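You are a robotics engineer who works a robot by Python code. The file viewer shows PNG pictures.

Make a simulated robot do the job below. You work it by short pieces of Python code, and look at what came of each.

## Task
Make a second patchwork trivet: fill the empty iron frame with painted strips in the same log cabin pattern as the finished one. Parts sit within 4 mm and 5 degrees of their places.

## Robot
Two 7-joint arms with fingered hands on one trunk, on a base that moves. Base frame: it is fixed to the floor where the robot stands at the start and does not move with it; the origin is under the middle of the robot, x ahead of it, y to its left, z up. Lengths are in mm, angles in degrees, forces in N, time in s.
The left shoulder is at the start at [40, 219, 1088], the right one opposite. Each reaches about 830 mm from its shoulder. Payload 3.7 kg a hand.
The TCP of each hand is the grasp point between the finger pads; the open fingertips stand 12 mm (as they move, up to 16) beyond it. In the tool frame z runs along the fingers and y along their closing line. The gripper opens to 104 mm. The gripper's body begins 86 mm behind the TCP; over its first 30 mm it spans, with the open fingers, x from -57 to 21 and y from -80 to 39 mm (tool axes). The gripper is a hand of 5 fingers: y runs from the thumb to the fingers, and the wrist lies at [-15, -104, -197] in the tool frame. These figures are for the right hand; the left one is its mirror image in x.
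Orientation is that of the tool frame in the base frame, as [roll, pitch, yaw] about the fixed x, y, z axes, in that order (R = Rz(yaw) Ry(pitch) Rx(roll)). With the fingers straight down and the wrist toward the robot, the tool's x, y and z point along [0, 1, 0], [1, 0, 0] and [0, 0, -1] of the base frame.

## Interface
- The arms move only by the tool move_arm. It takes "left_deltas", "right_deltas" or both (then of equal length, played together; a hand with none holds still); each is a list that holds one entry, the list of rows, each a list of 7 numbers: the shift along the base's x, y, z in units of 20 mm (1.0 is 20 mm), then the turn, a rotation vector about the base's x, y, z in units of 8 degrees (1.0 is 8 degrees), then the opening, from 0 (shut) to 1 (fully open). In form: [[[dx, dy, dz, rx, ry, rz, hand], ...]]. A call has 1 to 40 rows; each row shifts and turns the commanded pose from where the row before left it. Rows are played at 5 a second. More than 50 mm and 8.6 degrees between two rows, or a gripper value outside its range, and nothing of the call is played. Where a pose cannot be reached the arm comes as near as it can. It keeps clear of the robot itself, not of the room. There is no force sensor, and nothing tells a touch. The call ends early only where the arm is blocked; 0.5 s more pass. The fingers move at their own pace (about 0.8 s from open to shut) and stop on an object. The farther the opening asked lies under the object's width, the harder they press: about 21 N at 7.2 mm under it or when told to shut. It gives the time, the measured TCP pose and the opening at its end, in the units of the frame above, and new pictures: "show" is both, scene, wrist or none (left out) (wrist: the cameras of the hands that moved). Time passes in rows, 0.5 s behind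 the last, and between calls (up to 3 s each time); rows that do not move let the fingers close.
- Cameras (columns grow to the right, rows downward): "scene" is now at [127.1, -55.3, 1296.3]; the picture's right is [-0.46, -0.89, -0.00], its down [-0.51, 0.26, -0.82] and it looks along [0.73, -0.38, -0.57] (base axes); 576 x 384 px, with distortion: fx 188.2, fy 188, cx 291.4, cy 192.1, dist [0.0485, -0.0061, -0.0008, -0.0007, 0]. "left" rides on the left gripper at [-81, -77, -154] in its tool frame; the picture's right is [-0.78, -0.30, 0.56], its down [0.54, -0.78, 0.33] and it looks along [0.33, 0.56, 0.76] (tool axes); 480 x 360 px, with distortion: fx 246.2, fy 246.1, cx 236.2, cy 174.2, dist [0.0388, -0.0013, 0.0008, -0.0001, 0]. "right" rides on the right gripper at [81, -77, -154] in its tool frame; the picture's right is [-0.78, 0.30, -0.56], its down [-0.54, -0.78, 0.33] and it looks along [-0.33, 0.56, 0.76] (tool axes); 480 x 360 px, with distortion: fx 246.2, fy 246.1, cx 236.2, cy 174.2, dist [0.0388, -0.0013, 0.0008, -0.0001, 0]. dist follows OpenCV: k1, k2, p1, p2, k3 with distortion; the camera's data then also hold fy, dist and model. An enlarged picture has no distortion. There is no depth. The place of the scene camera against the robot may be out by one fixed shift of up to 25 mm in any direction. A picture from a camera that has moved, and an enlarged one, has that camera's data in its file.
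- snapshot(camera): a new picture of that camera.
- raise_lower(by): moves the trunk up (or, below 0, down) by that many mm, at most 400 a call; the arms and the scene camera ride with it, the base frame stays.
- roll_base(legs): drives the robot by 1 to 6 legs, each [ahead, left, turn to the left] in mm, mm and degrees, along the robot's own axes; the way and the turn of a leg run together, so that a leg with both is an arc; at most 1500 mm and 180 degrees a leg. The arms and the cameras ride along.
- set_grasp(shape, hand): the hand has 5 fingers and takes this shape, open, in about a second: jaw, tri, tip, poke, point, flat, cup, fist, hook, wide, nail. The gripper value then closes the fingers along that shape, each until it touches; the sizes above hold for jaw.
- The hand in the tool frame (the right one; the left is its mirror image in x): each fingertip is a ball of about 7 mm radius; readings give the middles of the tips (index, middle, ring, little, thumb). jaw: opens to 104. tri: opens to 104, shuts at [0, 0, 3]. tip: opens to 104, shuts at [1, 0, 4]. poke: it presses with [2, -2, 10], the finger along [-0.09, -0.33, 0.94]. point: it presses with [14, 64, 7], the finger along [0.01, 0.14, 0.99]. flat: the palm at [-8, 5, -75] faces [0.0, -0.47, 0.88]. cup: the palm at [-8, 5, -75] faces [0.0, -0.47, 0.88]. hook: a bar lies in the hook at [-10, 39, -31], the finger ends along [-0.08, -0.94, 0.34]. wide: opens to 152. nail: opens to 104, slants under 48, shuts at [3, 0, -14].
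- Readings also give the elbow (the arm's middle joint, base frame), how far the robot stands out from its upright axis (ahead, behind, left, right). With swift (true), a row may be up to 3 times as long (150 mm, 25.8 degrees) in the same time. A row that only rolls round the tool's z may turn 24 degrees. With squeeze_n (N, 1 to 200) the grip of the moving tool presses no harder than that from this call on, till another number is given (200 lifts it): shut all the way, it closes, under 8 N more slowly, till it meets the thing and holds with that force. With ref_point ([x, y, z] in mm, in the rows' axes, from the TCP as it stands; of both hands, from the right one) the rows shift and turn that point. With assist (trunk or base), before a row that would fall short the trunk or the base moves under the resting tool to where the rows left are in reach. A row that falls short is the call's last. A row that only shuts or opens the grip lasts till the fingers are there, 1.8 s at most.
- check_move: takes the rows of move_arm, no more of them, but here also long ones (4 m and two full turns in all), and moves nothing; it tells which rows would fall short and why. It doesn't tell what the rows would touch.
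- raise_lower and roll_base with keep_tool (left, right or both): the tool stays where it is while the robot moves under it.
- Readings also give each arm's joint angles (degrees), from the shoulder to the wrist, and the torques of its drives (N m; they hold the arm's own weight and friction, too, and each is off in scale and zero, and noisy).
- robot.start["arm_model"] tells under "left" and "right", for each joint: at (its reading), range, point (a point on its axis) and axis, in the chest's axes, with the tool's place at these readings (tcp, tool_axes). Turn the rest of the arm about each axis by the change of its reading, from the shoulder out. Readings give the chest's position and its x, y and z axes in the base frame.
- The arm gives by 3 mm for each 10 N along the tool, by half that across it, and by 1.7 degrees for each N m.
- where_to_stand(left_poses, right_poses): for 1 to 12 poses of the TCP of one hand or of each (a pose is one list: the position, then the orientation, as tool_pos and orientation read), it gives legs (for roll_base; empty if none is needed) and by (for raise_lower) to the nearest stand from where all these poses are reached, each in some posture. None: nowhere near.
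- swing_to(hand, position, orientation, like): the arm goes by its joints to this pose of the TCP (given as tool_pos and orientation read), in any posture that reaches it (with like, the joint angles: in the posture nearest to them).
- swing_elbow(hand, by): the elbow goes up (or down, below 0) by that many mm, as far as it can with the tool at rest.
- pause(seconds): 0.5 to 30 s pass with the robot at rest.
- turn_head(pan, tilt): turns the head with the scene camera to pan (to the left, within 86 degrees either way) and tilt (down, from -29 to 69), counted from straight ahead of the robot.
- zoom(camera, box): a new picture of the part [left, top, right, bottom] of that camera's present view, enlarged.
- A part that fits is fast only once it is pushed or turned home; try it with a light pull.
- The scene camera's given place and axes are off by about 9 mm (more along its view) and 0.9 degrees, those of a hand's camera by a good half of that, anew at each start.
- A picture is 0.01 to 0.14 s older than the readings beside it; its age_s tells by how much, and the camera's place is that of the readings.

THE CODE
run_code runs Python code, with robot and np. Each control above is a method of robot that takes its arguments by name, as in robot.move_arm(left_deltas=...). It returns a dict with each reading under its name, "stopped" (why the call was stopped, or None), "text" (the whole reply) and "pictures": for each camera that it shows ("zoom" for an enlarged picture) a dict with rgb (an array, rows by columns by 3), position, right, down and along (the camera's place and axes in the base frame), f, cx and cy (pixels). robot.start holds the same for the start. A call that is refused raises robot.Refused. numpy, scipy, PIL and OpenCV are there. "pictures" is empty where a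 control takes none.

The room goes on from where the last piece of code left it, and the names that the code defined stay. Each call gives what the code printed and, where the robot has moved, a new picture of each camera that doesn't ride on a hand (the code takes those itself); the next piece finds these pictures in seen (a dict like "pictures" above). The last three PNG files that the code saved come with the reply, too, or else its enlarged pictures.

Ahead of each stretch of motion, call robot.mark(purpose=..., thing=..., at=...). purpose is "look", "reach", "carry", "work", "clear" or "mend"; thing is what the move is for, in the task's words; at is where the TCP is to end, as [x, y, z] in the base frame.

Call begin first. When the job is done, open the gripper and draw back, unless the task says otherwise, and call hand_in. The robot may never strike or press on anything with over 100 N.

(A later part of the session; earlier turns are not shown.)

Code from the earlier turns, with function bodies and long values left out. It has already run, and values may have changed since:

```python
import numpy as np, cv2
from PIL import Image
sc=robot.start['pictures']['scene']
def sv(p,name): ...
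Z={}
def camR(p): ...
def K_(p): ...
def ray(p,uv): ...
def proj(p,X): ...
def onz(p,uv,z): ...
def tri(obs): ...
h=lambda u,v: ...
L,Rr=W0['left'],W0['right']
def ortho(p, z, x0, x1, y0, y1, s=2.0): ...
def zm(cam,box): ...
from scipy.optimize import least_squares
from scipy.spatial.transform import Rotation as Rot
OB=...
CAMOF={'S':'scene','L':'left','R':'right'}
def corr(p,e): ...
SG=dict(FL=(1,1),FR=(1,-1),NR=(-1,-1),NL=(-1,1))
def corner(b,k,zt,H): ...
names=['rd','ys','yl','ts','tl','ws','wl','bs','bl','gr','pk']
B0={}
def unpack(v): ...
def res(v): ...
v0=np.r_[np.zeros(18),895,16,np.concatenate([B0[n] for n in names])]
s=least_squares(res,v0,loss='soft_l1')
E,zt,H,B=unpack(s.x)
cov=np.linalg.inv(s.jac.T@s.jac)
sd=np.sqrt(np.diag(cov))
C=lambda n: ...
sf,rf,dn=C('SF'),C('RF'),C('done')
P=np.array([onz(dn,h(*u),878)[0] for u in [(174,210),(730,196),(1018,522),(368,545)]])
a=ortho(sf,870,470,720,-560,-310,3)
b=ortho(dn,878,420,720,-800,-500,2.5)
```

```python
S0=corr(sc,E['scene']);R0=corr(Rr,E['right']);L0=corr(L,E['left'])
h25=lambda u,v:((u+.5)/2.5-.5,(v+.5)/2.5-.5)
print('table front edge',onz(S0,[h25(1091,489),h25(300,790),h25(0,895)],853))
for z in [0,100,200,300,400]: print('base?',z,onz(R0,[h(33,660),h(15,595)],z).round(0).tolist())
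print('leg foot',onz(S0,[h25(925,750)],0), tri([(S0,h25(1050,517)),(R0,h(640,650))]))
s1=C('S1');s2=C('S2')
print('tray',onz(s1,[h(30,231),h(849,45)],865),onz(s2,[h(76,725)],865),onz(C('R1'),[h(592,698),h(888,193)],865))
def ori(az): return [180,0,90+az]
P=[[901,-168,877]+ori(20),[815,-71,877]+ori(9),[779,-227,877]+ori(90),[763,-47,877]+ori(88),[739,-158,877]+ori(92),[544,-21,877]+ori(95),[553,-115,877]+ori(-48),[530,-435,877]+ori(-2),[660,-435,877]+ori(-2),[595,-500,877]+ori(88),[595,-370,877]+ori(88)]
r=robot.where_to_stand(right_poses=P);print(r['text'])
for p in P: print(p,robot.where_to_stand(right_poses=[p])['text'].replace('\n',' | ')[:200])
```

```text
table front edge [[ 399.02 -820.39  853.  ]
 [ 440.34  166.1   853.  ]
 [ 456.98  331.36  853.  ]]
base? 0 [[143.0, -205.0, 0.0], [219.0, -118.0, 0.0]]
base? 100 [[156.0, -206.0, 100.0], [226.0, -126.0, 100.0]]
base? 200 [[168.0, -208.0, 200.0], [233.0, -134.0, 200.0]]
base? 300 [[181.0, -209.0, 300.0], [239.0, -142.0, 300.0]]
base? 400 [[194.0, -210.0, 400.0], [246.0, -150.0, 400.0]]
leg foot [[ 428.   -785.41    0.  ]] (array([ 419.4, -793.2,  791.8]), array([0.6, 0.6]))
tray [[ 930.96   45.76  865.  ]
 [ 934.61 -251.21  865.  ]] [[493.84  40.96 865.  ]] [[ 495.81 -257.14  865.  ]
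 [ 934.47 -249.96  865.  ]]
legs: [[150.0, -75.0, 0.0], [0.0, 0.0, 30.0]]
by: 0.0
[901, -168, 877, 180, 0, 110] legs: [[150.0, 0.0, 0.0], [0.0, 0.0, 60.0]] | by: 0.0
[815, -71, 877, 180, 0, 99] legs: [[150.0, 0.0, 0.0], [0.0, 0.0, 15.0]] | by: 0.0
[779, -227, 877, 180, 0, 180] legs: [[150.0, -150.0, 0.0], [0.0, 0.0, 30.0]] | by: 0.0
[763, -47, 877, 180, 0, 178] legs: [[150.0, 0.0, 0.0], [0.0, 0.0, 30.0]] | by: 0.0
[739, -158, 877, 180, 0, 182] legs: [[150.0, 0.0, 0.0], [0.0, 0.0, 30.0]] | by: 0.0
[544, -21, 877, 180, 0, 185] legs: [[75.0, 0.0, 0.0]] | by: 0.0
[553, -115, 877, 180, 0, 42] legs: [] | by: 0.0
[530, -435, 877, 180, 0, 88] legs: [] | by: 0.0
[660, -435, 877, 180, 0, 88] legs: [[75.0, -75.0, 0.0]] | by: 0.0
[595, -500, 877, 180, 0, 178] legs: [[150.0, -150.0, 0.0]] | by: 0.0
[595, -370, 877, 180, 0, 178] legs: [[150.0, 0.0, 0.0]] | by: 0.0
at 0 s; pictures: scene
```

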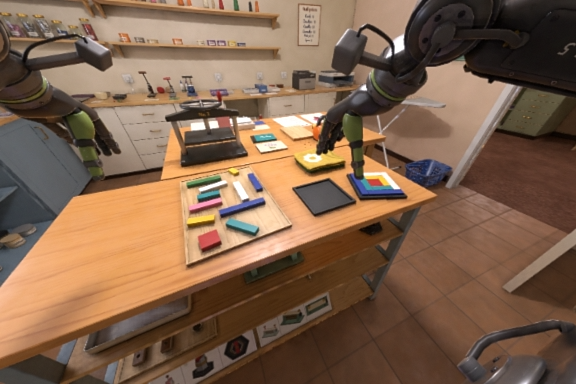

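```python
Z['RB']=zm('right',[0,130,300,360]);Z['SB']=zm('scene',[130,190,440,384])
for n in ['RB','SB']:
    im=(255*(Z[n]['rgb']/255.)**0.6).astype(np.uint8)
    Image.fromarray(im).resize((Z[n]['rgb'].shape[1]*2,Z[n]['rgb'].shape[0]*2),Image.LANCZOS).save(n+'.png')
```

```text
at 0 s; pictures: RB.png, SB.png
```

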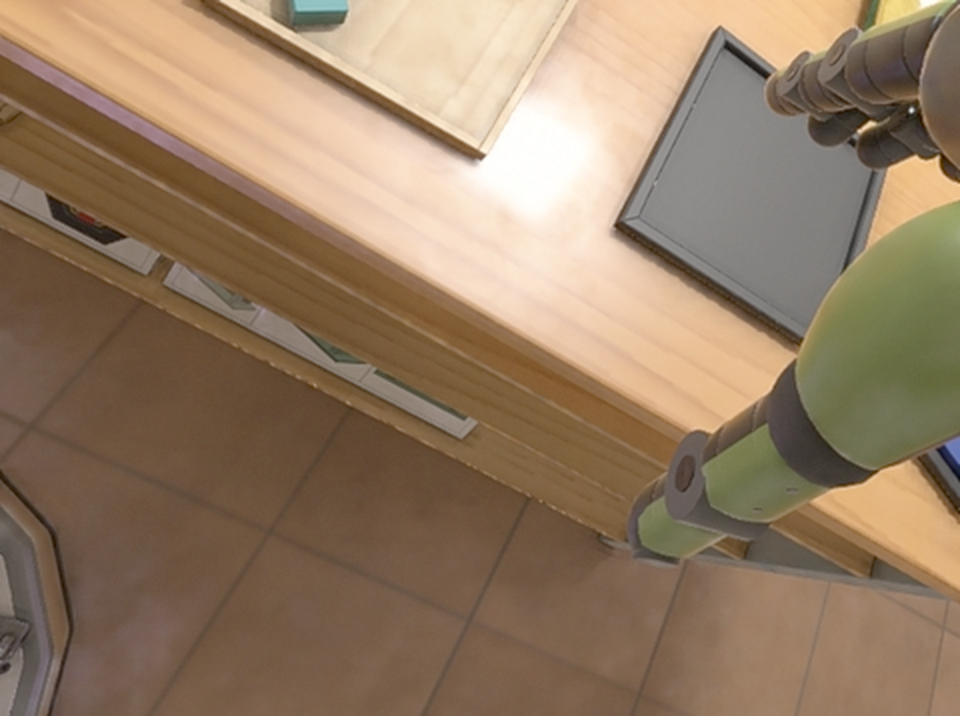

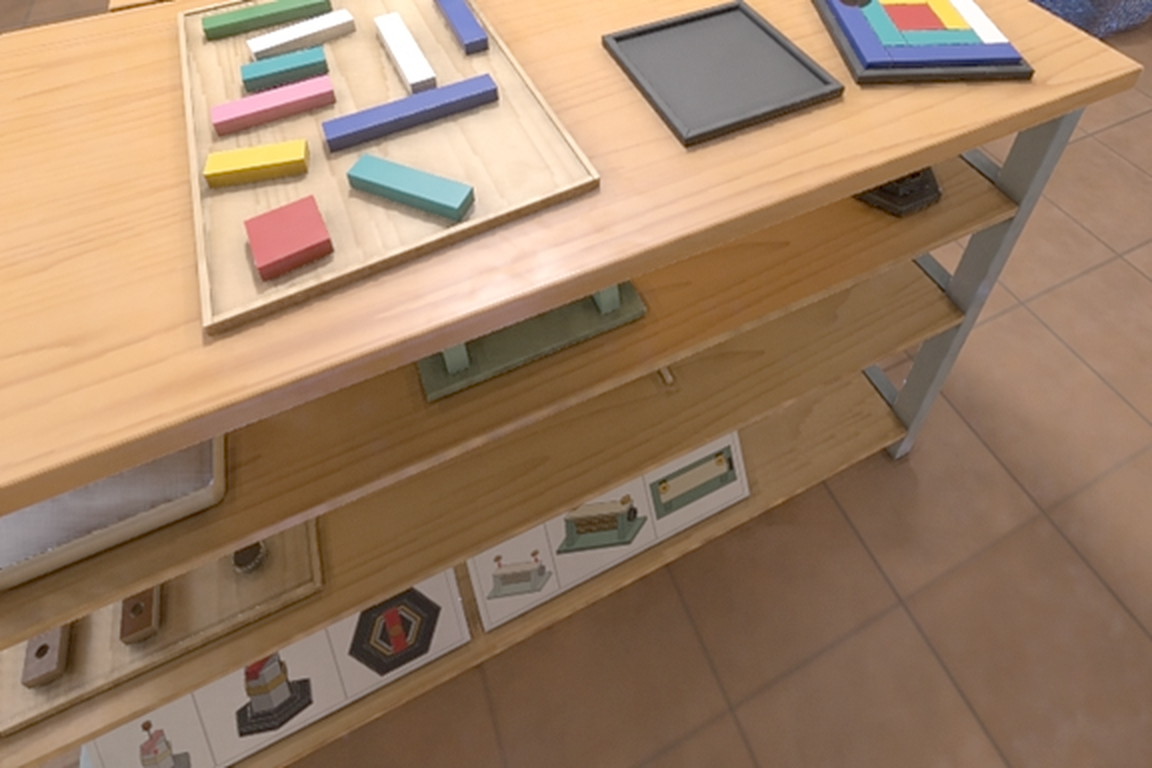

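```python
rb,sb=C('RB'),C('SB')
print('top edge R',onz(rb,[h(0,35),h(330,222),h(640,402),h(960,598)],855))
print('top edge S',onz(sb,[h(0,490),h(450,325),h(800,192),h(1141,66)],855))
print('card corner',tri([(rb,h(463,437)),(sb,h(750,496))]),tri([(rb,h(163,287)),(sb,h(487,632))]))
zc=tri([(rb,h(463,437)),(sb,h(750,496))])[0][2]
print('shelf edge',onz(rb,[h(0,222),h(300,378),h(600,530)],zc))
for z in [150,250,350]: print('base',z,onz(rb,[h(0,470),h(55,535),h(72,640),h(52,716)],z)[:,:2].round(0).tolist())
AM=robot.start['arm_model']
def fk(q,side='right'):
    m=AM[side];T=np.eye(4);pts=[];axs=[]
    for i in range(7):
        a=np.array(m['axis'][i]);a=a/np.linalg.norm(a);p=np.array(m['point'][i])
        pts.append(T[:3,:3]@p+T[:3,3]);axs.append(T[:3,:3]@a)
        Rj=Rot.from_rotvec(a*np.radians(q[i]-m['at'][i])).as_matrix();Tj=np.eye(4);Tj[:3,:3]=Rj;Tj[:3,3]=p-Rj@p
        T=T@Tj
    return T[:3,:3]@np.array(m['tcp'])+T[:3,3],T[:3,:3]@np.array(m['tool_axes']).T,np.array(pts),np.array(axs)
q0=np.array(AM['right']['at']);p,R,pts,axs=fk(q0);print(p,R)
print(np.linalg.norm(pts[3]-pts[1]),np.linalg.norm(pts[5]-pts[3]),R.T@(pts[5]-p))
for e in [2,10,20,30,40]:
    q=q0.copy();q[3]=e;_,_,pt,_=fk(q);print(e,np.linalg.norm(pt[5]-pt[1]))
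```

```text
top edge R [[ 433.13  -54.81  855.  ]
 [ 427.48 -211.13  855.  ]
 [ 418.35 -404.6   855.  ]
 [ 399.65 -676.67  855.  ]]
top edge S [[ 442.17  152.47  855.  ]
 [ 428.56 -106.96  855.  ]
 [ 417.4  -400.43  855.  ]
 [ 397.44 -820.52  855.  ]]
card corner (array([ 464.3, -497.7,   91.1]), array([1.2, 1.2])) (array([475.1, -79.8, 122.8]), array([1.1, 1.1]))
shelf edge [[ 469.45  100.28   91.1 ]
 [ 449.   -270.73   91.1 ]
 [ 427.64 -742.85   91.1 ]]
base 150 [[253.0, -72.0], [218.0, -150.0], [143.0, -221.0], [85.0, -245.0]]
base 250 [[258.0, -85.0], [226.0, -157.0], [158.0, -221.0], [104.0, -243.0]]
base 350 [[263.0, -99.0], [234.0, -163.0], [172.0, -221.0], [124.0, -241.0]]
[ 384.3 -303.6   40.4] [[ 0.  1.  0.]
 [ 1. -0. -0.]
 [-0.  0. -1.]]
317.737391567313 293.4944973930517 [ -14.98 -104.42 -197.29]
2 610.5233996727167
10 611.0892260947684
20 607.6175320284683
30 599.528965737926
40 586.885393928072
at 0 s; pictures: none, as the robot has not moved
```

```python
RNG=np.array(AM['right']['range'])
def Raz(az): return Rot.from_euler('xyz',[180,0,90+az],degrees=True).as_matrix()
def ik(pt,Rt,q0,w=1.0):
    mid=RNG.mean(1);hw=(RNG[:,1]-RNG[:,0])/2
    def f(q):
        p,R,pts,_=fk(q)
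        return np.r_[(p-pt),np.degrees(Rot.from_matrix(R@Rt.T).as_rotvec())*3,w*((q-mid)/hw)**3]
    s=least_squares(f,np.clip(q0,RNG[:,0]+.1,RNG[:,1]-.1),bounds=(RNG[:,0],RNG[:,1]))
    return s.x,np.linalg.norm(s.fun[:6])
poses={'ws':(815,-71,9),'ys':(901,-168,20),'bs':(779,-227,90),'ts':(763,-47,88),'wl':(739,-158,92),'rd':(544,-21,5),'rd2':(544,-21,95),'tl':(553,-115,-48),'tl2':(553,-115,132),'yl':(637,-9,-13),'bl':(644,-142,1),'Fn':(528,-438,-2),'Ff':(660,-438,-2),'Fr':(605,-505,88),'Fl':(595,-373,88)}
for st in [(140,-75,30),(140,-75,20),(140,-75,10),(140,-120,20),(140,0,20),(120,-75,30)]:
    Rb=Rot.from_euler('z',st[2],degrees=True).as_matrix();out=[]
    for n,(x,y,a) in poses.items():
        pt=Rb.T@(np.array([x,y,880.])-[st[0],st[1],1088.8]);q,e=ik(pt,Rb.T@Raz(a),np.array([40,60,30,80,-60,60,-100.]))
        mg=np.minimum(q-RNG[:,0],RNG[:,1]-q);out.append(f"{n}:{mg.min():.0f}/j{mg.argmin()+1}"+('!' if e>1 else ''))
        if st==(140,-75,30): print('   ',n,q.round(0),round(e,2),(Rb@fk(q)[2][3]+[st[0],st[1],1088.8]).round(0))
    print(st,' '.join(out))
```

```text
ws [  93.   55.  -96.   92. -122.   68. -115.] 0.0 [ 578. -362. 1096.]
    ys [  89.   60.  -91.   69. -104.   54. -156.] 0.01 [ 568. -386. 1086.]
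    bs [ -46.  139.  -14.   72. -155.  -60. -113.] 0.01 [ 549. -333. 1239.]
    ts [ 127.   51. -147.  104.  -96.   20. -172.] 69.24 [ 555. -366. 1199.]
    wl [ 133.   71. -147.  116. -108.   35. -172.] 96.43 [ 514. -453. 1155.]
    rd [ 112.   38. -116.  138. -118.   90.  -53.] 0.01 [ 585. -279. 1180.]
    rd2 [ 135.   52. -147.  131.  -90.   23. -172.] 15.74 [ 540. -377. 1220.]
    tl [-53. 146.  47. 135. -90.  92. -13.] 0.01 [ 561. -276. 1238.]
    tl2 [ 135.   54. -147.  144. -113.   39. -172.] 115.45 [ 537. -387. 1215.]
    yl [ 110.   37. -116.  118. -113.   91.  -56.] 0.0 [ 589. -272. 1171.]
    bl [  89.   74.  -92.  135. -129.   89.  -89.] 0.01 [ 524. -452. 1086.]
    Fn [ -51.   27.   85.  140. -114.   89. -167.] 0.01 [ 183. -491.  914.]
    Ff [ -44.   50.   68.  120. -122.   83. -159.] 0.0 [ 304. -529.  948.]
    Fr [ -66.   61.   72.  132. -119.   84. -172.] 221.47 [ 320. -554. 1027.]
    Fl [ -66.   71.   72.  140. -108.   82. -172.] 155.84 [ 371. -547. 1048.]
(140, -75, 30) ws:42/j5 ys:16/j7 bs:8/j2 ts:0/j7! wl:0/j3! rd:6/j4 rd2:0/j7! tl:1/j2 tl2:0/j3! yl:24/j6 bl:9/j4 Fn:4/j4 Ff:13/j7 Fr:0/j1! Fl:0/j1!
(140, -75, 20) ws:46/j5 ys:10/j7 bs:0/j3! ts:0/j7! wl:0/j7! rd:13/j4 rd2:0/j7! tl:18/j4 tl2:0/j7! yl:29/j6 bl:17/j4 Fn:5/j4 Ff:21/j7 Fr:0/j1! Fl:4/j5
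(140, -75, 10) ws:45/j2 ys:0/j7! bs:0/j3! ts:0/j7! wl:0/j3! rd:21/j4 rd2:0/j7! tl:24/j6 tl2:0/j3! yl:32/j6 bl:25/j4 Fn:8/j4 Ff:33/j4 Fr:4/j5 Fl:0/j7!
(140, -120, 20) ws:46/j3 ys:14/j7 bs:0/j3! ts:0/j7! wl:0/j3! rd:21/j4 rd2:0/j7! tl:23/j6 tl2:0/j3! yl:30/j6 bl:21/j4 Fn:0/j4! Ff:22/j4 Fr:0/j1! Fl:4/j5
(140, 0, 20) ws:46/j5 ys:0/j7 bs:0/j3! ts:0/j7! wl:0/j3! rd:3/j4 rd2:0/j7! tl:4/j2 tl2:0/j3! yl:24/j4 bl:13/j4 Fn:0/j7 Ff:6/j7 Fr:0/j1! Fl:0/j1!
(120, -75, 30) ws:44/j5 ys:11/j7 bs:7/j2 ts:0/j7! wl:0/j3! rd:8/j4 rd2:0/j7! tl:2/j2 tl2:0/j7! yl:25/j6 bl:13/j4 Fn:7/j4 Ff:14/j7 Fr:0/j1! Fl:0/j1!
at 0 s; pictures: none, as the robot has not moved
```

```python
m=AM['right'];AX=np.array(m['axis']);AX=AX/np.linalg.norm(AX,axis=1)[:,None];PT=np.array(m['point']);AT=np.array(m['at'])
SH=PT[1];WR=PT[5];R00=np.array(m['tool_axes']).T;WT=R00.T@(WR-np.array(m['tcp']))
def rv(a,d): return Rot.from_rotvec(np.outer(np.radians(np.atleast_1d(d)),a)).as_matrix()
def dec3(Rm,a1,a2,a3):
    # Rm (n,3,3)=R(a1,t1)R(a2,t2)R(a3,t3); two solutions
    v=Rm@a3;c=v@a1
    A=a1@a3-(a1@a2)*(a2@a3);Bq=a1@np.cross(a2,a3);D=c-(a1@a2)*(a2@a3)
    ph=np.arctan2(Bq,A);ac=np.arccos(np.clip(D/np.hypot(A,Bq),-1,1));out=[]
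    for sg in (1,-1):
        t2=np.degrees(ph+sg*ac);R2=rv(a2,t2);u=R2@a3
        up=u-np.outer(u@a1,a1);vp=v-np.outer(v@a1,a1)
        t1=np.degrees(np.arctan2(np.cross(up,vp)@a1,(up*vp).sum(1)))
        R3=np.transpose(rv(a1,t1)@R2,(0,2,1))@Rm
        t3=np.degrees(Rot.from_matrix(R3).as_rotvec()@a3);out.append(np.c_[t1,t2,t3])
    return out
e_=np.linspace(8,150,600);d_=np.linalg.norm((rv(AX[3],e_-AT[3])@(WR-PT[3]))+PT[3]-SH,axis=1)
PSI=np.arange(-180,180,5.)
def allik(pt,Rt):
    w=pt+Rt@WT-SH;d=np.linalg.norm(w)
    if d>d_.max() or d<d_.min(): return None
    q4=np.interp(d,d_[::-1],e_[::-1]);R4=rv(AX[3],q4-AT[3])[0];w0=R4@(WR-PT[3])+PT[3]-SH
    def fr(a,b): a=a/np.linalg.norm(a);b=b-a*(a@b);b/=np.linalg.norm(b);return np.c_[a,b,np.cross(a,b)]
    Rs0=fr(w,np.array([0,0,-1.]))@fr(w0,PT[3]-SH).T   # psi 0: elbow down, 90: elbow out
    Rs=rv(-w/d,PSI)@Rs0
    el=Rs@(PT[3]-SH)+SH
    Rw=np.transpose(Rs@R4,(0,2,1))@(Rt@R00.T)
    S=dec3(Rs,*AX[:3]);Wq=dec3(Rw,*AX[4:]);out={}
    for s_ in S:
        for w_ in Wq:
            q=np.c_[s_+AT[:3],np.full(len(PSI),q4),w_+AT[4:]];q=(q+180)%360-180
            out[(len(out))]=q
    return out,el
def marg(q): return np.minimum(q-RNG[:,0],RNG[:,1]-q).min(-1)
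def rngs(ok):
    s='';i=0
    while i<len(ok):
        if ok[i]:
            j=i
            while j+1<len(ok) and ok[j+1]: j+=1
            s+=f'{PSI[i]:.0f}..{PSI[j]:.0f} ';i=j
        i+=1
    return s
def show(st,ps,zz=880,ch=1088.8):
    Rb=Rot.from_euler('z',st[2],degrees=True).as_matrix()
    for n,(x,y,a) in ps.items():
        r=allik(Rb.T@(np.array([x,y,zz],float)-[st[0],st[1],ch]),Rb.T@Raz(a))
        if r is None: print(n,a,'out');continue
        o,el=r;s=''
        for sgn in (1,-1):
            ok=np.zeros(len(PSI),bool)
            for q in o.values(): ok|=(marg(q)>4)&(np.sign(q[:,5])==sgn)&(el[:,2]+ch>940)
            s+=f' | j6{"+" if sgn>0 else "-"} '+rngs(ok)
        print(f'{n:4s}{a:5.0f}',s)
p,R,pts,_=fk(AT);o,el=allik(p,R);i=np.argmin(np.linalg.norm(el-pts[3],axis=1));print(PSI[i],[q[i].round(0) for q in o.values()])
ps2={**poses,'bs-':(779,-227,-90),'ts-':(763,-47,-92),'wl-':(739,-158,-88),'Fr-':(605,-505,-92),'Fl-':(595,-373,-92)}
for st in [(140,-75,30),(140,-100,15)]:
    print(st);show(st,ps2)
```

```text
100.0 [array([   1.,  119.,   32.,  117.,  -72.,   73., -139.]), array([  1., 119.,  32., 117., 108., -73.,  41.]), array([-179.,   61., -148.,  117.,  -72.,   73., -139.]), array([-179.,   61., -148.,  117.,  108.,  -73.,   41.])]
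(140, -75, 30)
ws      9  | j6+ -140..-140 50..135  | j6- -140..-140 50..135 
ys     20  | j6+ -150..-40 55..145  | j6- -150..-25 25..150 
bs     90  | j6+ -160..-100 30..170  | j6- -160..-100 30..125 165..170 
ts     88  | j6+ -145..-80 40..140  | j6- -145..-80 40..130 
wl     92  | j6+ -155..-100 45..155  | j6- -155..-100 45..125 
rd      5  | j6+ 90..140  | j6- 90..140 
rd2    95  | j6+ 120..140  | j6- 60..140 
tl    -48  | j6+ 105..135  | j6- 105..135 
tl2   132  | j6+ -140..-140 55..145  | j6- 55..130 
yl    -13  | j6+ 85..135  | j6- 85..135 
bl      1  | j6+ 60..140  | j6- 60..140 
Fn     -2  | j6+ -165..-95 60..60  | j6- -165..-95 60..60 
Ff     -2  | j6+ -180..-65 60..150 160..165  | j6- -180..-65 60..155 165..165 
Fr     88  | j6+ -180..-115 60..175  | j6- -180..-140 60..130 175..175 
Fl     88  | j6+ -180..-110 55..175  | j6- -180..-150 55..130 170..175 
bs-   -90  | j6+ -145..-115 -65..-40 105..135  | j6- -125..-115 -65..-40 105..135 
ts-   -92  | j6+ 115..140  | j6- 115..140 
wl-   -88  | j6+ 110..130  | j6- 110..130 
Fr-   -92  | j6+ -180..-125 95..175  | j6- -180..-150 -140..-60 95..175 
Fl-   -92  | j6+ -160..-125 105..150  | j6- -160..-150 -135..-125 105..150 
(140, -100, 15)
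ws      9  | j6+ 40..140  | j6- 30..140 
ys     20  | j6+ -140..-35 75..120  | j6- -140..135 
bs     90  | j6+ -145..-85 10..130  | j6- -145..-85 10..125 
ts     88  | j6+ -135..-135 -15..140  | j6- -135..-135 -45..125 
wl     92  | j6+ -140..-120 25..130  | j6- -140..-120 25..125 
rd      5  | j6+ 80..165  | j6- 80..165 
rd2    95  | j6+ 55..55 100..135  | j6- 55..135 
tl    -48  | j6+ 105..155  | j6- 105..155 
tl2   132  | j6+ 55..130  | j6- 55..125 
yl    -13  | j6+ 75..155  | j6- 75..155 
bl      1  | j6+ 60..130  | j6- 60..130 
Fn     -2  | j6+  | j6- 
Ff     -2  | j6+ -170..-60 60..155  | j6- -170..-60 60..155 
Fr     88  | j6+ -180..-115 50..175  | j6- -180..-115 50..125 170..175 
Fl     88  | j6+ -165..-110 55..160  | j6- -165..-110 55..125 
bs-   -90  | j6+ -35..-30 100..140  | j6- -35..-30 100..140 
ts- -92 out
wl-   -88  | j6+ 110..140  | j6- 110..140 
Fr-   -92  | j6+ -155..-115 -60..-55 100..155  | j6- -155..-155 -135..-115 -60..-55 100..155 
Fl-   -92  | j6+ 105..140  | j6- 105..140
at 0 s; pictures: none, as the robot has not moved
```

```python
need={'ws':(815,-71,9),'ys':(901,-168,20),'bs':(779,-227,90),'ts':(763,-47,88),'wl':(739,-158,92),'rd2':(544,-21,95),'tl':(553,-115,-48),'yl':(637,-9,-13),'bl':(644,-142,1),'Fn':(528,-438,-2),'Ff':(660,-438,-2),'Fr':(605,-505,88),'Fl':(595,-373,88),'Fts':(555,-450,88)}
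def best(st,x,y,a,zz,s2,s6):
    ch=1088.8+st[3];Rb=Rot.from_euler('z',st[2],degrees=True).as_matrix()
    r=allik(Rb.T@(np.array([x,y,zz],float)-[st[0],st[1],ch]),Rb.T@Raz(a))
    if r is None: return -99,None,None
    o,el=r;bm,bq,bp=-99,None,None
    for q in o.values():
        mg=np.minimum(marg(q),np.minimum(np.abs(q[:,5])*.8,np.abs(q[:,1]-90)*1.2))
        mg=np.where((np.sign(q[:,5])==s6)&(np.sign(q[:,1]-90)==s2)&(el[:,2]+ch>980)&(PSI>0),mg,-99)
        i=mg.argmax()
        if mg[i]>bm: bm,bq,bp=mg[i],q[i],PSI[i]
    return bm,bq,bp
out=[]
for bx in (100,135):
  for by in (-100,-50,0,50):
    for th in (0,10,20,30):
      for dz in (0,70,140):
        for s2,s6 in ((-1,-1),(1,-1)):
            st=(bx,by,th,dz);ms=[best(st,*p,885,s2,s6)[0] for p in need.values()]
            out.append((min(ms),np.mean(ms),st,s2,s6,list(need)[int(np.argmin(ms))]))
out.sort(key=lambda t:-t[0])
for o in out[:14]: print(o)
st=out[0][2]
for n,p in need.items(): b=best(st,*p,885,out[0][3],-1);print(n,round(b[0]),b[1].round(0),b[2])
```

```text
(np.float64(17.854973656787365), np.float64(30.14934112330487), (135, 0, 10, 70), -1, -1, 'tl')
(np.float64(16.189260278844017), np.float64(30.518764046959404), (100, -50, 20, 70), -1, -1, 'tl')
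(np.float64(14.077089973305533), np.float64(31.093285972139473), (100, 0, 30, 140), -1, -1, 'tl')
(np.float64(14.014911189553573), np.float64(30.47549301298118), (135, -50, 10, 70), -1, -1, 'Fn')
(np.float64(13.683776622846471), np.float64(29.310681606079488), (100, 0, 20, 70), -1, -1, 'Fr')
(np.float64(13.326248672063741), np.float64(33.373879710648566), (135, 0, 20, 140), -1, -1, 'tl')
(np.float64(12.199014223270296), np.float64(28.12772395836893), (100, -50, 30, 70), -1, -1, 'tl')
(np.float64(12.001180289491714), np.float64(26.844395992540424), (135, 0, 10, 0), -1, -1, 'Fn')
(np.float64(11.904234477719342), np.float64(28.41469384618849), (135, -50, 10, 0), -1, -1, 'Fn')
(np.float64(11.820202728170102), np.float64(32.474278146809), (100, -50, 30, 140), -1, -1, 'tl')
(np.float64(10.474468080870793), np.float64(29.867578278555136), (135, 0, 20, 70), -1, -1, 'tl')
(np.float64(10.287235478125922), np.float64(30.753629510826265), (135, -50, 20, 70), -1, -1, 'tl')
(np.float64(9.833608132179393), np.float64(33.34242186713514), (135, -50, 20, 140), -1, -1, 'tl')
(np.float64(9.647256032997348), np.float64(30.52373469120681), (100, -100, 20, 70), -1, -1, 'Fn')
ws 51 [ 72.  31. -73.  71.  48. -64.  44.] 75.0
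ys 26 [ 69.  11.  -1.  28.  18. -63. -22.] 5.0
bs 27 [ 75.  35. -64.  29. 106. -87. -89.] 70.0
ts 48 [ 80.  28. -84.  50. 115. -67. -65.] 85.0
wl 42 [ 80.  43. -87.  58. 122. -71. -76.] 90.0
rd2 32 [ 43.  39. -44. 112.  79. -80. -30.] 55.0
tl 18 [ 105.   30. -123.  126.   69.  -95.  154.] 115.0
yl 32 [  99.   25. -115.  108.   55.  -80.  115.] 110.0
bl 24 [ 39.  47. -42. 120.  31. -91.  57.] 60.0
Fn 22 [-37.  48.  50. 122.  58. -74.  10.] 60.0
Ff 39 [ -0.  58.  18.  99.  52. -73.  10.] 55.0
Fr 18 [  54.   75.  -53.   47.  117.  -97. -108.] 85.0
Fl 25 [ 17.  69.  -8.  83. 106. -90. -79.] 70.0
Fts 19 [ -5.  74.  12.  77. 110. -94. -91.] 75.0
at 0 s; pictures: none, as the robot has not moved
```

```python
robot.mark(purpose="reach",thing="short white strip",at=[815,-71,980])
r=robot.raise_lower(by=80);print(r['text'])
PICS=[]   # (tag,cam,picture)
Z['R2']=zm('right',[0,0,245,184]);Z['L3']=zm('left',[240,0,480,330])
r=robot.roll_base(legs=[[125,-36,15]]);print(r['text'])
```

```text
clock: 1.5
left_tool_pos: [598.3, 102.7, 1202.7]
left_orientation: [-179.9, 0.1, 90.2]
left_finger_gap: 103.7
left_shape: jaw
left_fingertips: [[-6.6, 58.1, 3.5], [11.0, 58.8, 4.1], [27.7, 59.6, -0.5], [43.3, 56.8, -19.2], [0.4, -58.8, 1.6]]
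left_joint angles: [92.2, 12.3, -42.6, 71.2, 42.8, -108.5, 36.1]
left_joint torques: [16.11, 0.15, 3.46, 2.57, -0.62, 1.08, -0.03]
left_elbow: [351.8, 269.8, 1194.2]
right_tool_pos: [385.2, -305.8, 1208.1]
right_orientation: [180.0, -0.2, 90.0]
right_finger_gap: 103.6
right_shape: jaw
right_fingertips: [[5.7, 57.8, 3.7], [-11.6, 59.1, 4.2], [-27.9, 59.2, 0.5], [-42.4, 57.4, -19.7], [-0.1, -59.2, 2.4]]
right_joint angles: [1.0, 119.1, 32.3, 117.2, -72.1, 73.4, -138.7]
right_joint torques: [8.09, 8.94, 6.67, -6.19, -0.23, -0.68, 0.01]
right_elbow: [52.8, -490.7, 1332.3]
trunk travel left (down, up): [-405.0, 66.0]
robot x, y, heading: [0.1, 0.0, -0.1]
stands out: [675.0, 341.0, 350.0, 571.0]
chest position: [0.0, -1.1, 1170.7]
chest axes: [[1.0, 0.0, -0.001], [0.0, 1.0, 0.0006], [0.001, -0.0006, 1.0]]
head pan, tilt: [-27.2, 34.7]
clock: 3.3
left_tool_pos: [682.3, 231.2, 1202.5]
left_orientation: [-179.8, 0.0, 104.7]
left_finger_gap: 103.7
left_shape: jaw
left_fingertips: [[-6.6, 58.1, 3.5], [11.0, 58.8, 4.1], [27.7, 59.6, -0.5], [43.3, 56.8, -19.2], [0.4, -58.8, 1.6]]
left_joint angles: [92.3, 12.2, -42.6, 71.0, 42.8, -108.4, 36.0]
left_joint torques: [15.77, 0.18, 3.23, 3.02, -0.65, 1.11, -0.01]
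left_elbow: [403.4, 332.8, 1195.6]
right_tool_pos: [579.6, -217.7, 1208.9]
right_orientation: [-179.8, -0.1, 104.6]
right_finger_gap: 103.6
right_shape: jaw
right_fingertips: [[5.7, 57.8, 3.7], [-11.6, 59.1, 4.2], [-27.9, 59.2, 0.5], [-42.4, 57.4, -19.7], [-0.1, -59.2, 2.4]]
right_joint angles: [1.0, 119.2, 32.4, 117.1, -72.0, 73.4, -138.8]
right_joint torques: [8.82, 8.75, 6.59, -6.12, -0.28, -0.68, 0.02]
right_elbow: [303.4, -485.0, 1331.2]
trunk travel left (down, up): [-405.0, 66.0]
robot x, y, heading: [128.2, -20.4, 14.5]
stands out: [677.0, 340.0, 349.0, 570.0]
chest position: [128.7, -20.1, 1169.4]
chest axes: [[0.9674, 0.2532, -0.0016], [-0.2532, 0.9674, 0.0006], [0.0017, -0.0002, 1.0]]
head pan, tilt: [-27.2, 34.7]
at 3 s; pictures: scene, 031_zoom.png, 032_zoom.png
```

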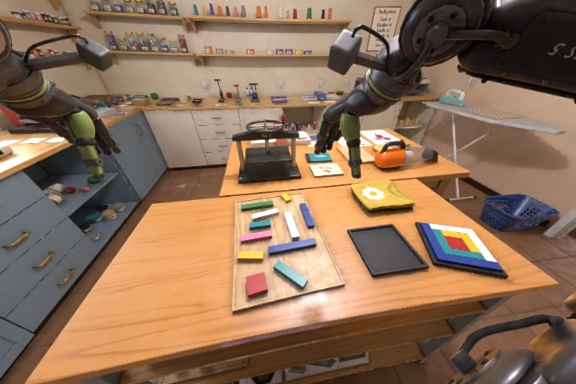

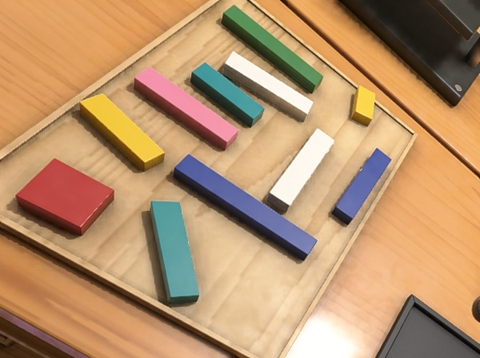

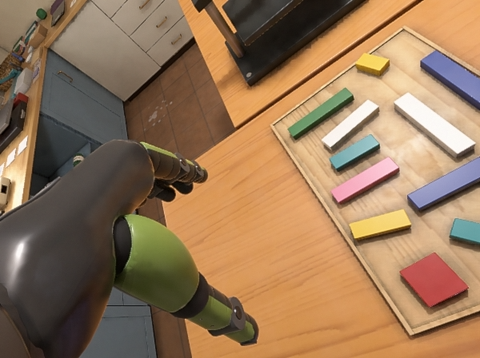

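```python
Z['S3']=zm('scene',[230,190,326,254]);Z['S4']=zm('scene',[228,234,348,314]);Z['SF2']=zm('scene',[340,218,436,282]);Z['SD2']=zm('scene',[412,218,510,283])
Z['R3']=robot.snapshot(camera='right')['pictures']['right'];Z['L4']=robot.snapshot(camera='left')['pictures']['left']
def up(p,name,g=1.0,k=2):
    im=p['rgb'] if isinstance(p,dict) else p
    im=(255*(im/255.)**g).astype(np.uint8)
    Image.fromarray(im).resize((int(im.shape[1]*k),int(im.shape[0]*k)),Image.LANCZOS).save(name+'.png')
up(Z['SD2'],'a');up(Z['SF2'],'b',.7);up(np.hstack([Z['L4']['rgb'],Z['R3']['rgb']]),'c',1,1.5)
```

```text
at 3 s; pictures: a.png, b.png, c.png
```

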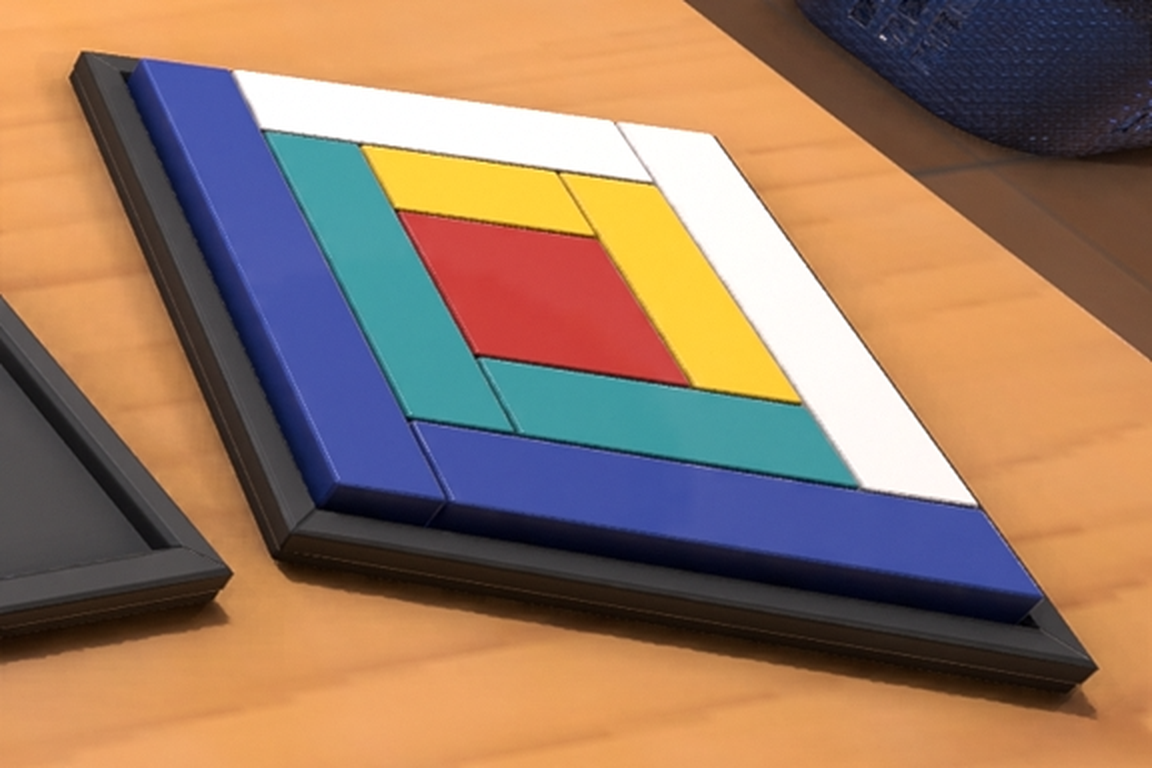

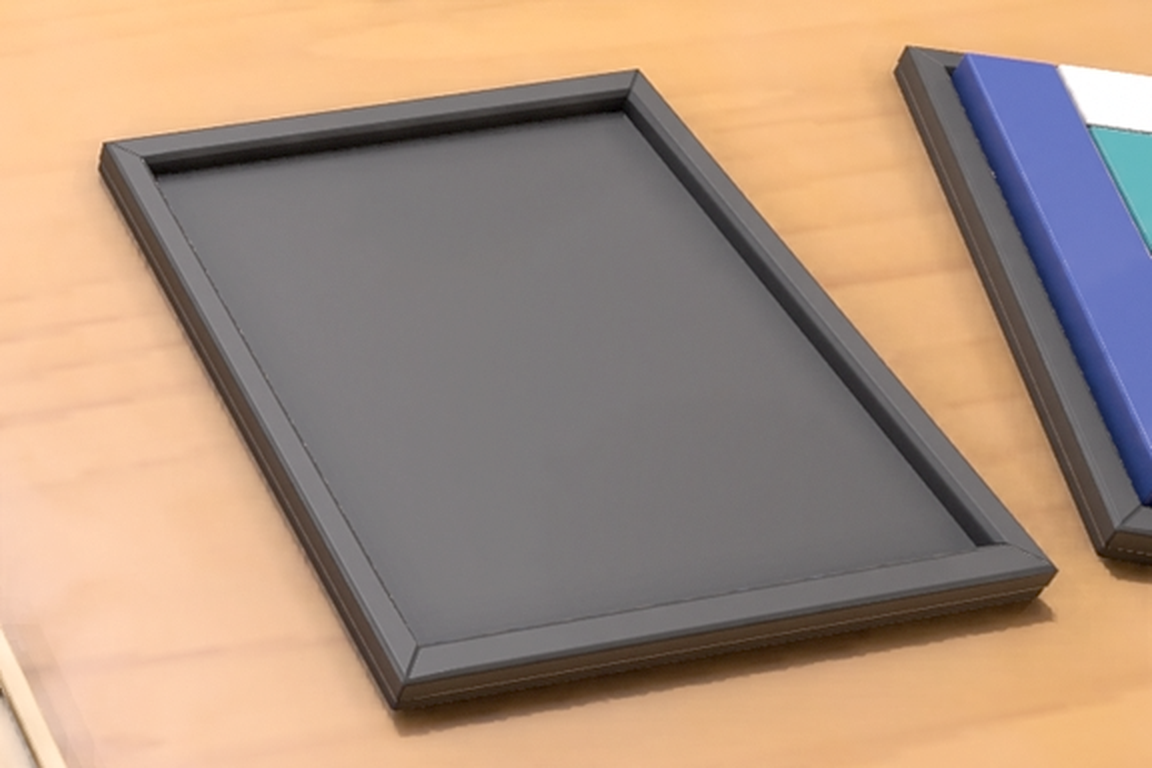

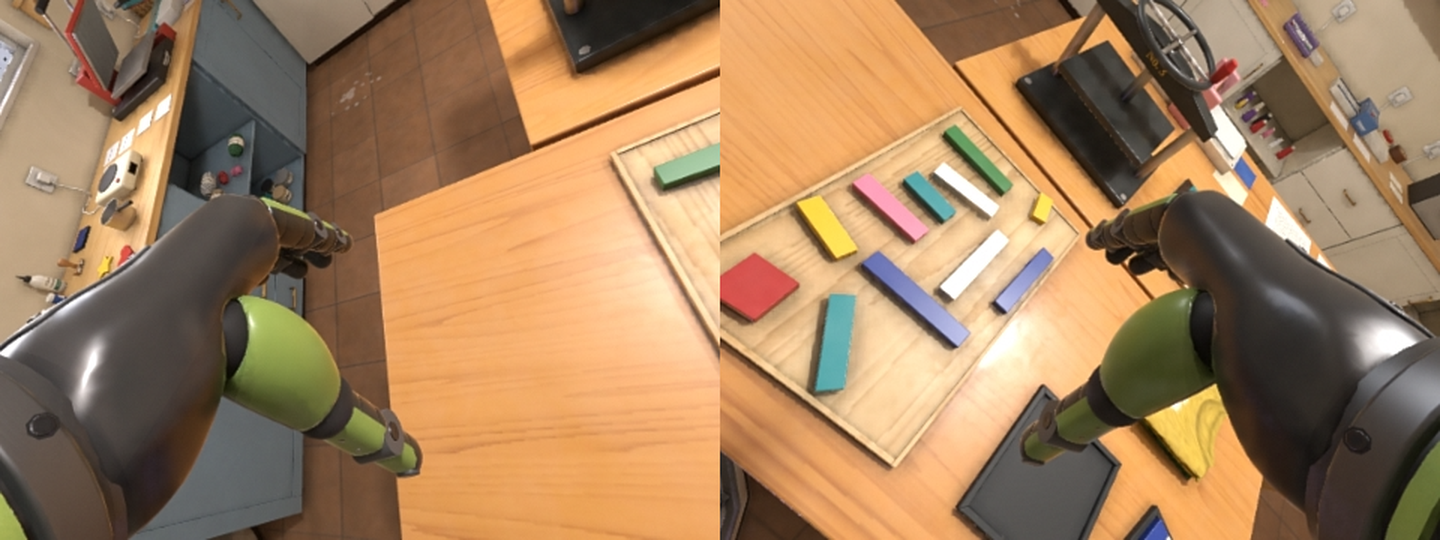

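```python
from scipy.ndimage import map_coordinates, gaussian_filter, gaussian_filter1d
Z['R4']=zm('right',[0,70,250,258]);Z['R5']=zm('right',[0,150,250,338])
def boxpts(b,zt,H):
    return np.array([corner(b,k,zt,H) for k in ['FL','FR','NR','NL','bFL','bFR','bNR','bNL']])
def occl(cam,X,boxes):
    # X (n,3); boxes: list of (centre,R,half)
    o=np.zeros(len(X),bool)
    for c,R,hf in boxes:
        a=(X-c)@R;d=(cam-X)@R
        with np.errstate(all='ignore'):
            t1=(-hf-a)/d;t2=(hf-a)/d
        tn=np.minimum(t1,t2).max(1);tf=np.maximum(t1,t2).min(1)
        o|=(tn<tf)&(tf>0)&(tn<1)
    return o
def bx(b,zt,H): return (np.array([b[0],b[1],zt-H/2]),Rot.from_euler('z',b[2],degrees=True).as_matrix(),np.array([b[3],b[4],H])/2)
def fimg(p):
    if '_f' not in p: p['_f']=np.stack([gaussian_filter(p['rgb'][...,c].astype(float),0.6) for c in range(3)],-1)
    return p['_f']
def samp(im,uv): return np.stack([map_coordinates(im[...,c],[uv[...,1],uv[...,0]],order=1,mode='nearest') for c in range(3)],-1)
def find_edges(p,q,X,T,rng,thr=6):
    # X points on edges, T tangents; returns measured uv, normal, ok
    im=fimg(p);u=proj(q,X);t=proj(q,X+T*0.5)-u;t/=np.linalg.norm(t,axis=1)[:,None];n=np.c_[-t[:,1],t[:,0]]
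    ss=np.arange(-rng-1.5,rng+1.51,0.25)
    pr=np.mean([samp(im,u[:,None]+n[:,None]*ss[None,:,None]+t[:,None]*k) for k in (-1,0,1)],0)
    g=np.linalg.norm(gaussian_filter1d(pr,2.5,axis=1,order=1,mode='nearest')*4,axis=2)
    w=g*np.exp(-0.5*(ss/rng)**2);w[:,:5]=0;w[:,-5:]=0
    pk=(g>=np.roll(g,1,1))&(g>=np.roll(g,-1,1));i=(w*pk).argmax(1);ii=np.clip(i,1,len(ss)-2);a=np.arange(len(i))
    g0,g1,g2=g[a,ii-1],g[a,ii],g[a,ii+1];d=np.clip(.5*(g0-g2)/np.minimum(g0-2*g1+g2,-1e-9),-1,1)
    s_=ss[ii]+d*.25;Hh,Ww=im.shape[:2]
    ok=(g1>thr)&(i>0)&(u[:,0]>4)&(u[:,1]>4)&(u[:,0]<Ww-5)&(u[:,1]<Hh-5)&(((X-q['position'])@q['along'])>30)
    return u+n*s_[:,None],n,ok
# box edges in unit coordinates: (a,b,kind)
UE=[((1,1,1),(1,-1,1)),((1,-1,1),(-1,-1,1)),((-1,-1,1),(-1,1,1)),((-1,1,1),(1,1,1))]
def box_samples(box,cam,step=4.,bottom=True):
    c,R,hf=box;cl=(cam-c)@R;vis=lambda ax,s:(cl[ax]*s>hf[ax]);U=[];T=[];K=[]
    def add(a,b,kind):
        a=np.array(a,float);b=np.array(b,float);Ln=np.linalg.norm((b-a)*hf);k=max(3,int(Ln/step));ts=np.linspace(2.5/Ln,1-2.5/Ln,k)
        U.extend(a+(b-a)*ts[:,None]);T.extend([(b-a)/2]*k);K.extend([kind]*k)
    for a,b in UE:
        ax=0 if a[0]==b[0] else 1;s=a[ax]
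        side=(cl[ax]*s-hf[ax])/np.linalg.norm(cl)
        if abs(side)<0.03 or side<0: add(a,b,0)
        elif side>0.2:
            add(a,b,1)
            if bottom: add((*a[:2],-1),(*b[:2],-1),2)
    for sx in (1,-1):
        for sy in (1,-1):
            if vis(0,sx)!=vis(1,sy): add((sx,sy,1),(sx,sy,-1),3)
    return np.array(U),np.array(T),np.array(K)
def box_meas(p,q,box,others,rng,step=4.,bottom=True):
    c,R,hf=box;U,T,K=box_samples(box,q['position'],step,bottom);X=c+(U*hf)@R.T
    uv,n,ok=find_edges(p,q,X,T@R.T,rng)
    ok&=~occl(q['position'],X,[(c_,R_,h_+0.8) for c_,R_,h_ in others])
    return U[ok],K[ok],uv[ok],n[ok]
SHOTS={'s0':('scene',['S1','S2']),'l0':('left',['L1','L2']),'r0':('right',['R1']),'r1':('right',['R2']),'l1':('left',['L3']),'s2':('scene',['S3','S4']),'r2':('right',['R4','R5'])}
MOD=dict(E={k:np.array(v) for k,v in E.items()},zt=zt,H=H,B={k:np.array(v) for k,v in B.items()},N={k:np.zeros(6) for k in SHOTS},bev=np.zeros(3))
def camq(pn,sh,M=None):
    M=M or MOD;return corr(Z[pn],M['E'][SHOTS[sh][0]]+M['N'].get(sh,np.zeros(6)))
def draw(p,q,boxes,k=2,g=1.):
    im=(255*(p['rgb']/255.)**g).astype(np.uint8);im=cv2.resize(im,None,fx=k,fy=k,interpolation=cv2.INTER_CUBIC)
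    for c,R,hf in boxes:
        for a,b in UE:
            uv=proj(q,c+(np.linspace(a,b,8)*hf)@R.T);uv=((uv+.5)*k-.5)
            if np.abs(uv).max()<5000: cv2.polylines(im,[(uv*16).astype(np.int32)],False,(0,255,0),1,cv2.LINE_AA,4)
    return im
allb=lambda M:[bx(M['B'][n],M['zt'],M['H']) for n in names]
Image.fromarray(draw(Z['S4'],camq('S4','s2'),allb(MOD))).save('a.png');Image.fromarray(draw(Z['R4'],camq('R4','r2'),allb(MOD))).save('b.png');Image.fromarray(draw(Z['L3'],camq('L3','l1'),allb(MOD))).save('c.png')
```

```text
at 3 s; pictures: a.png, b.png, c.png
```

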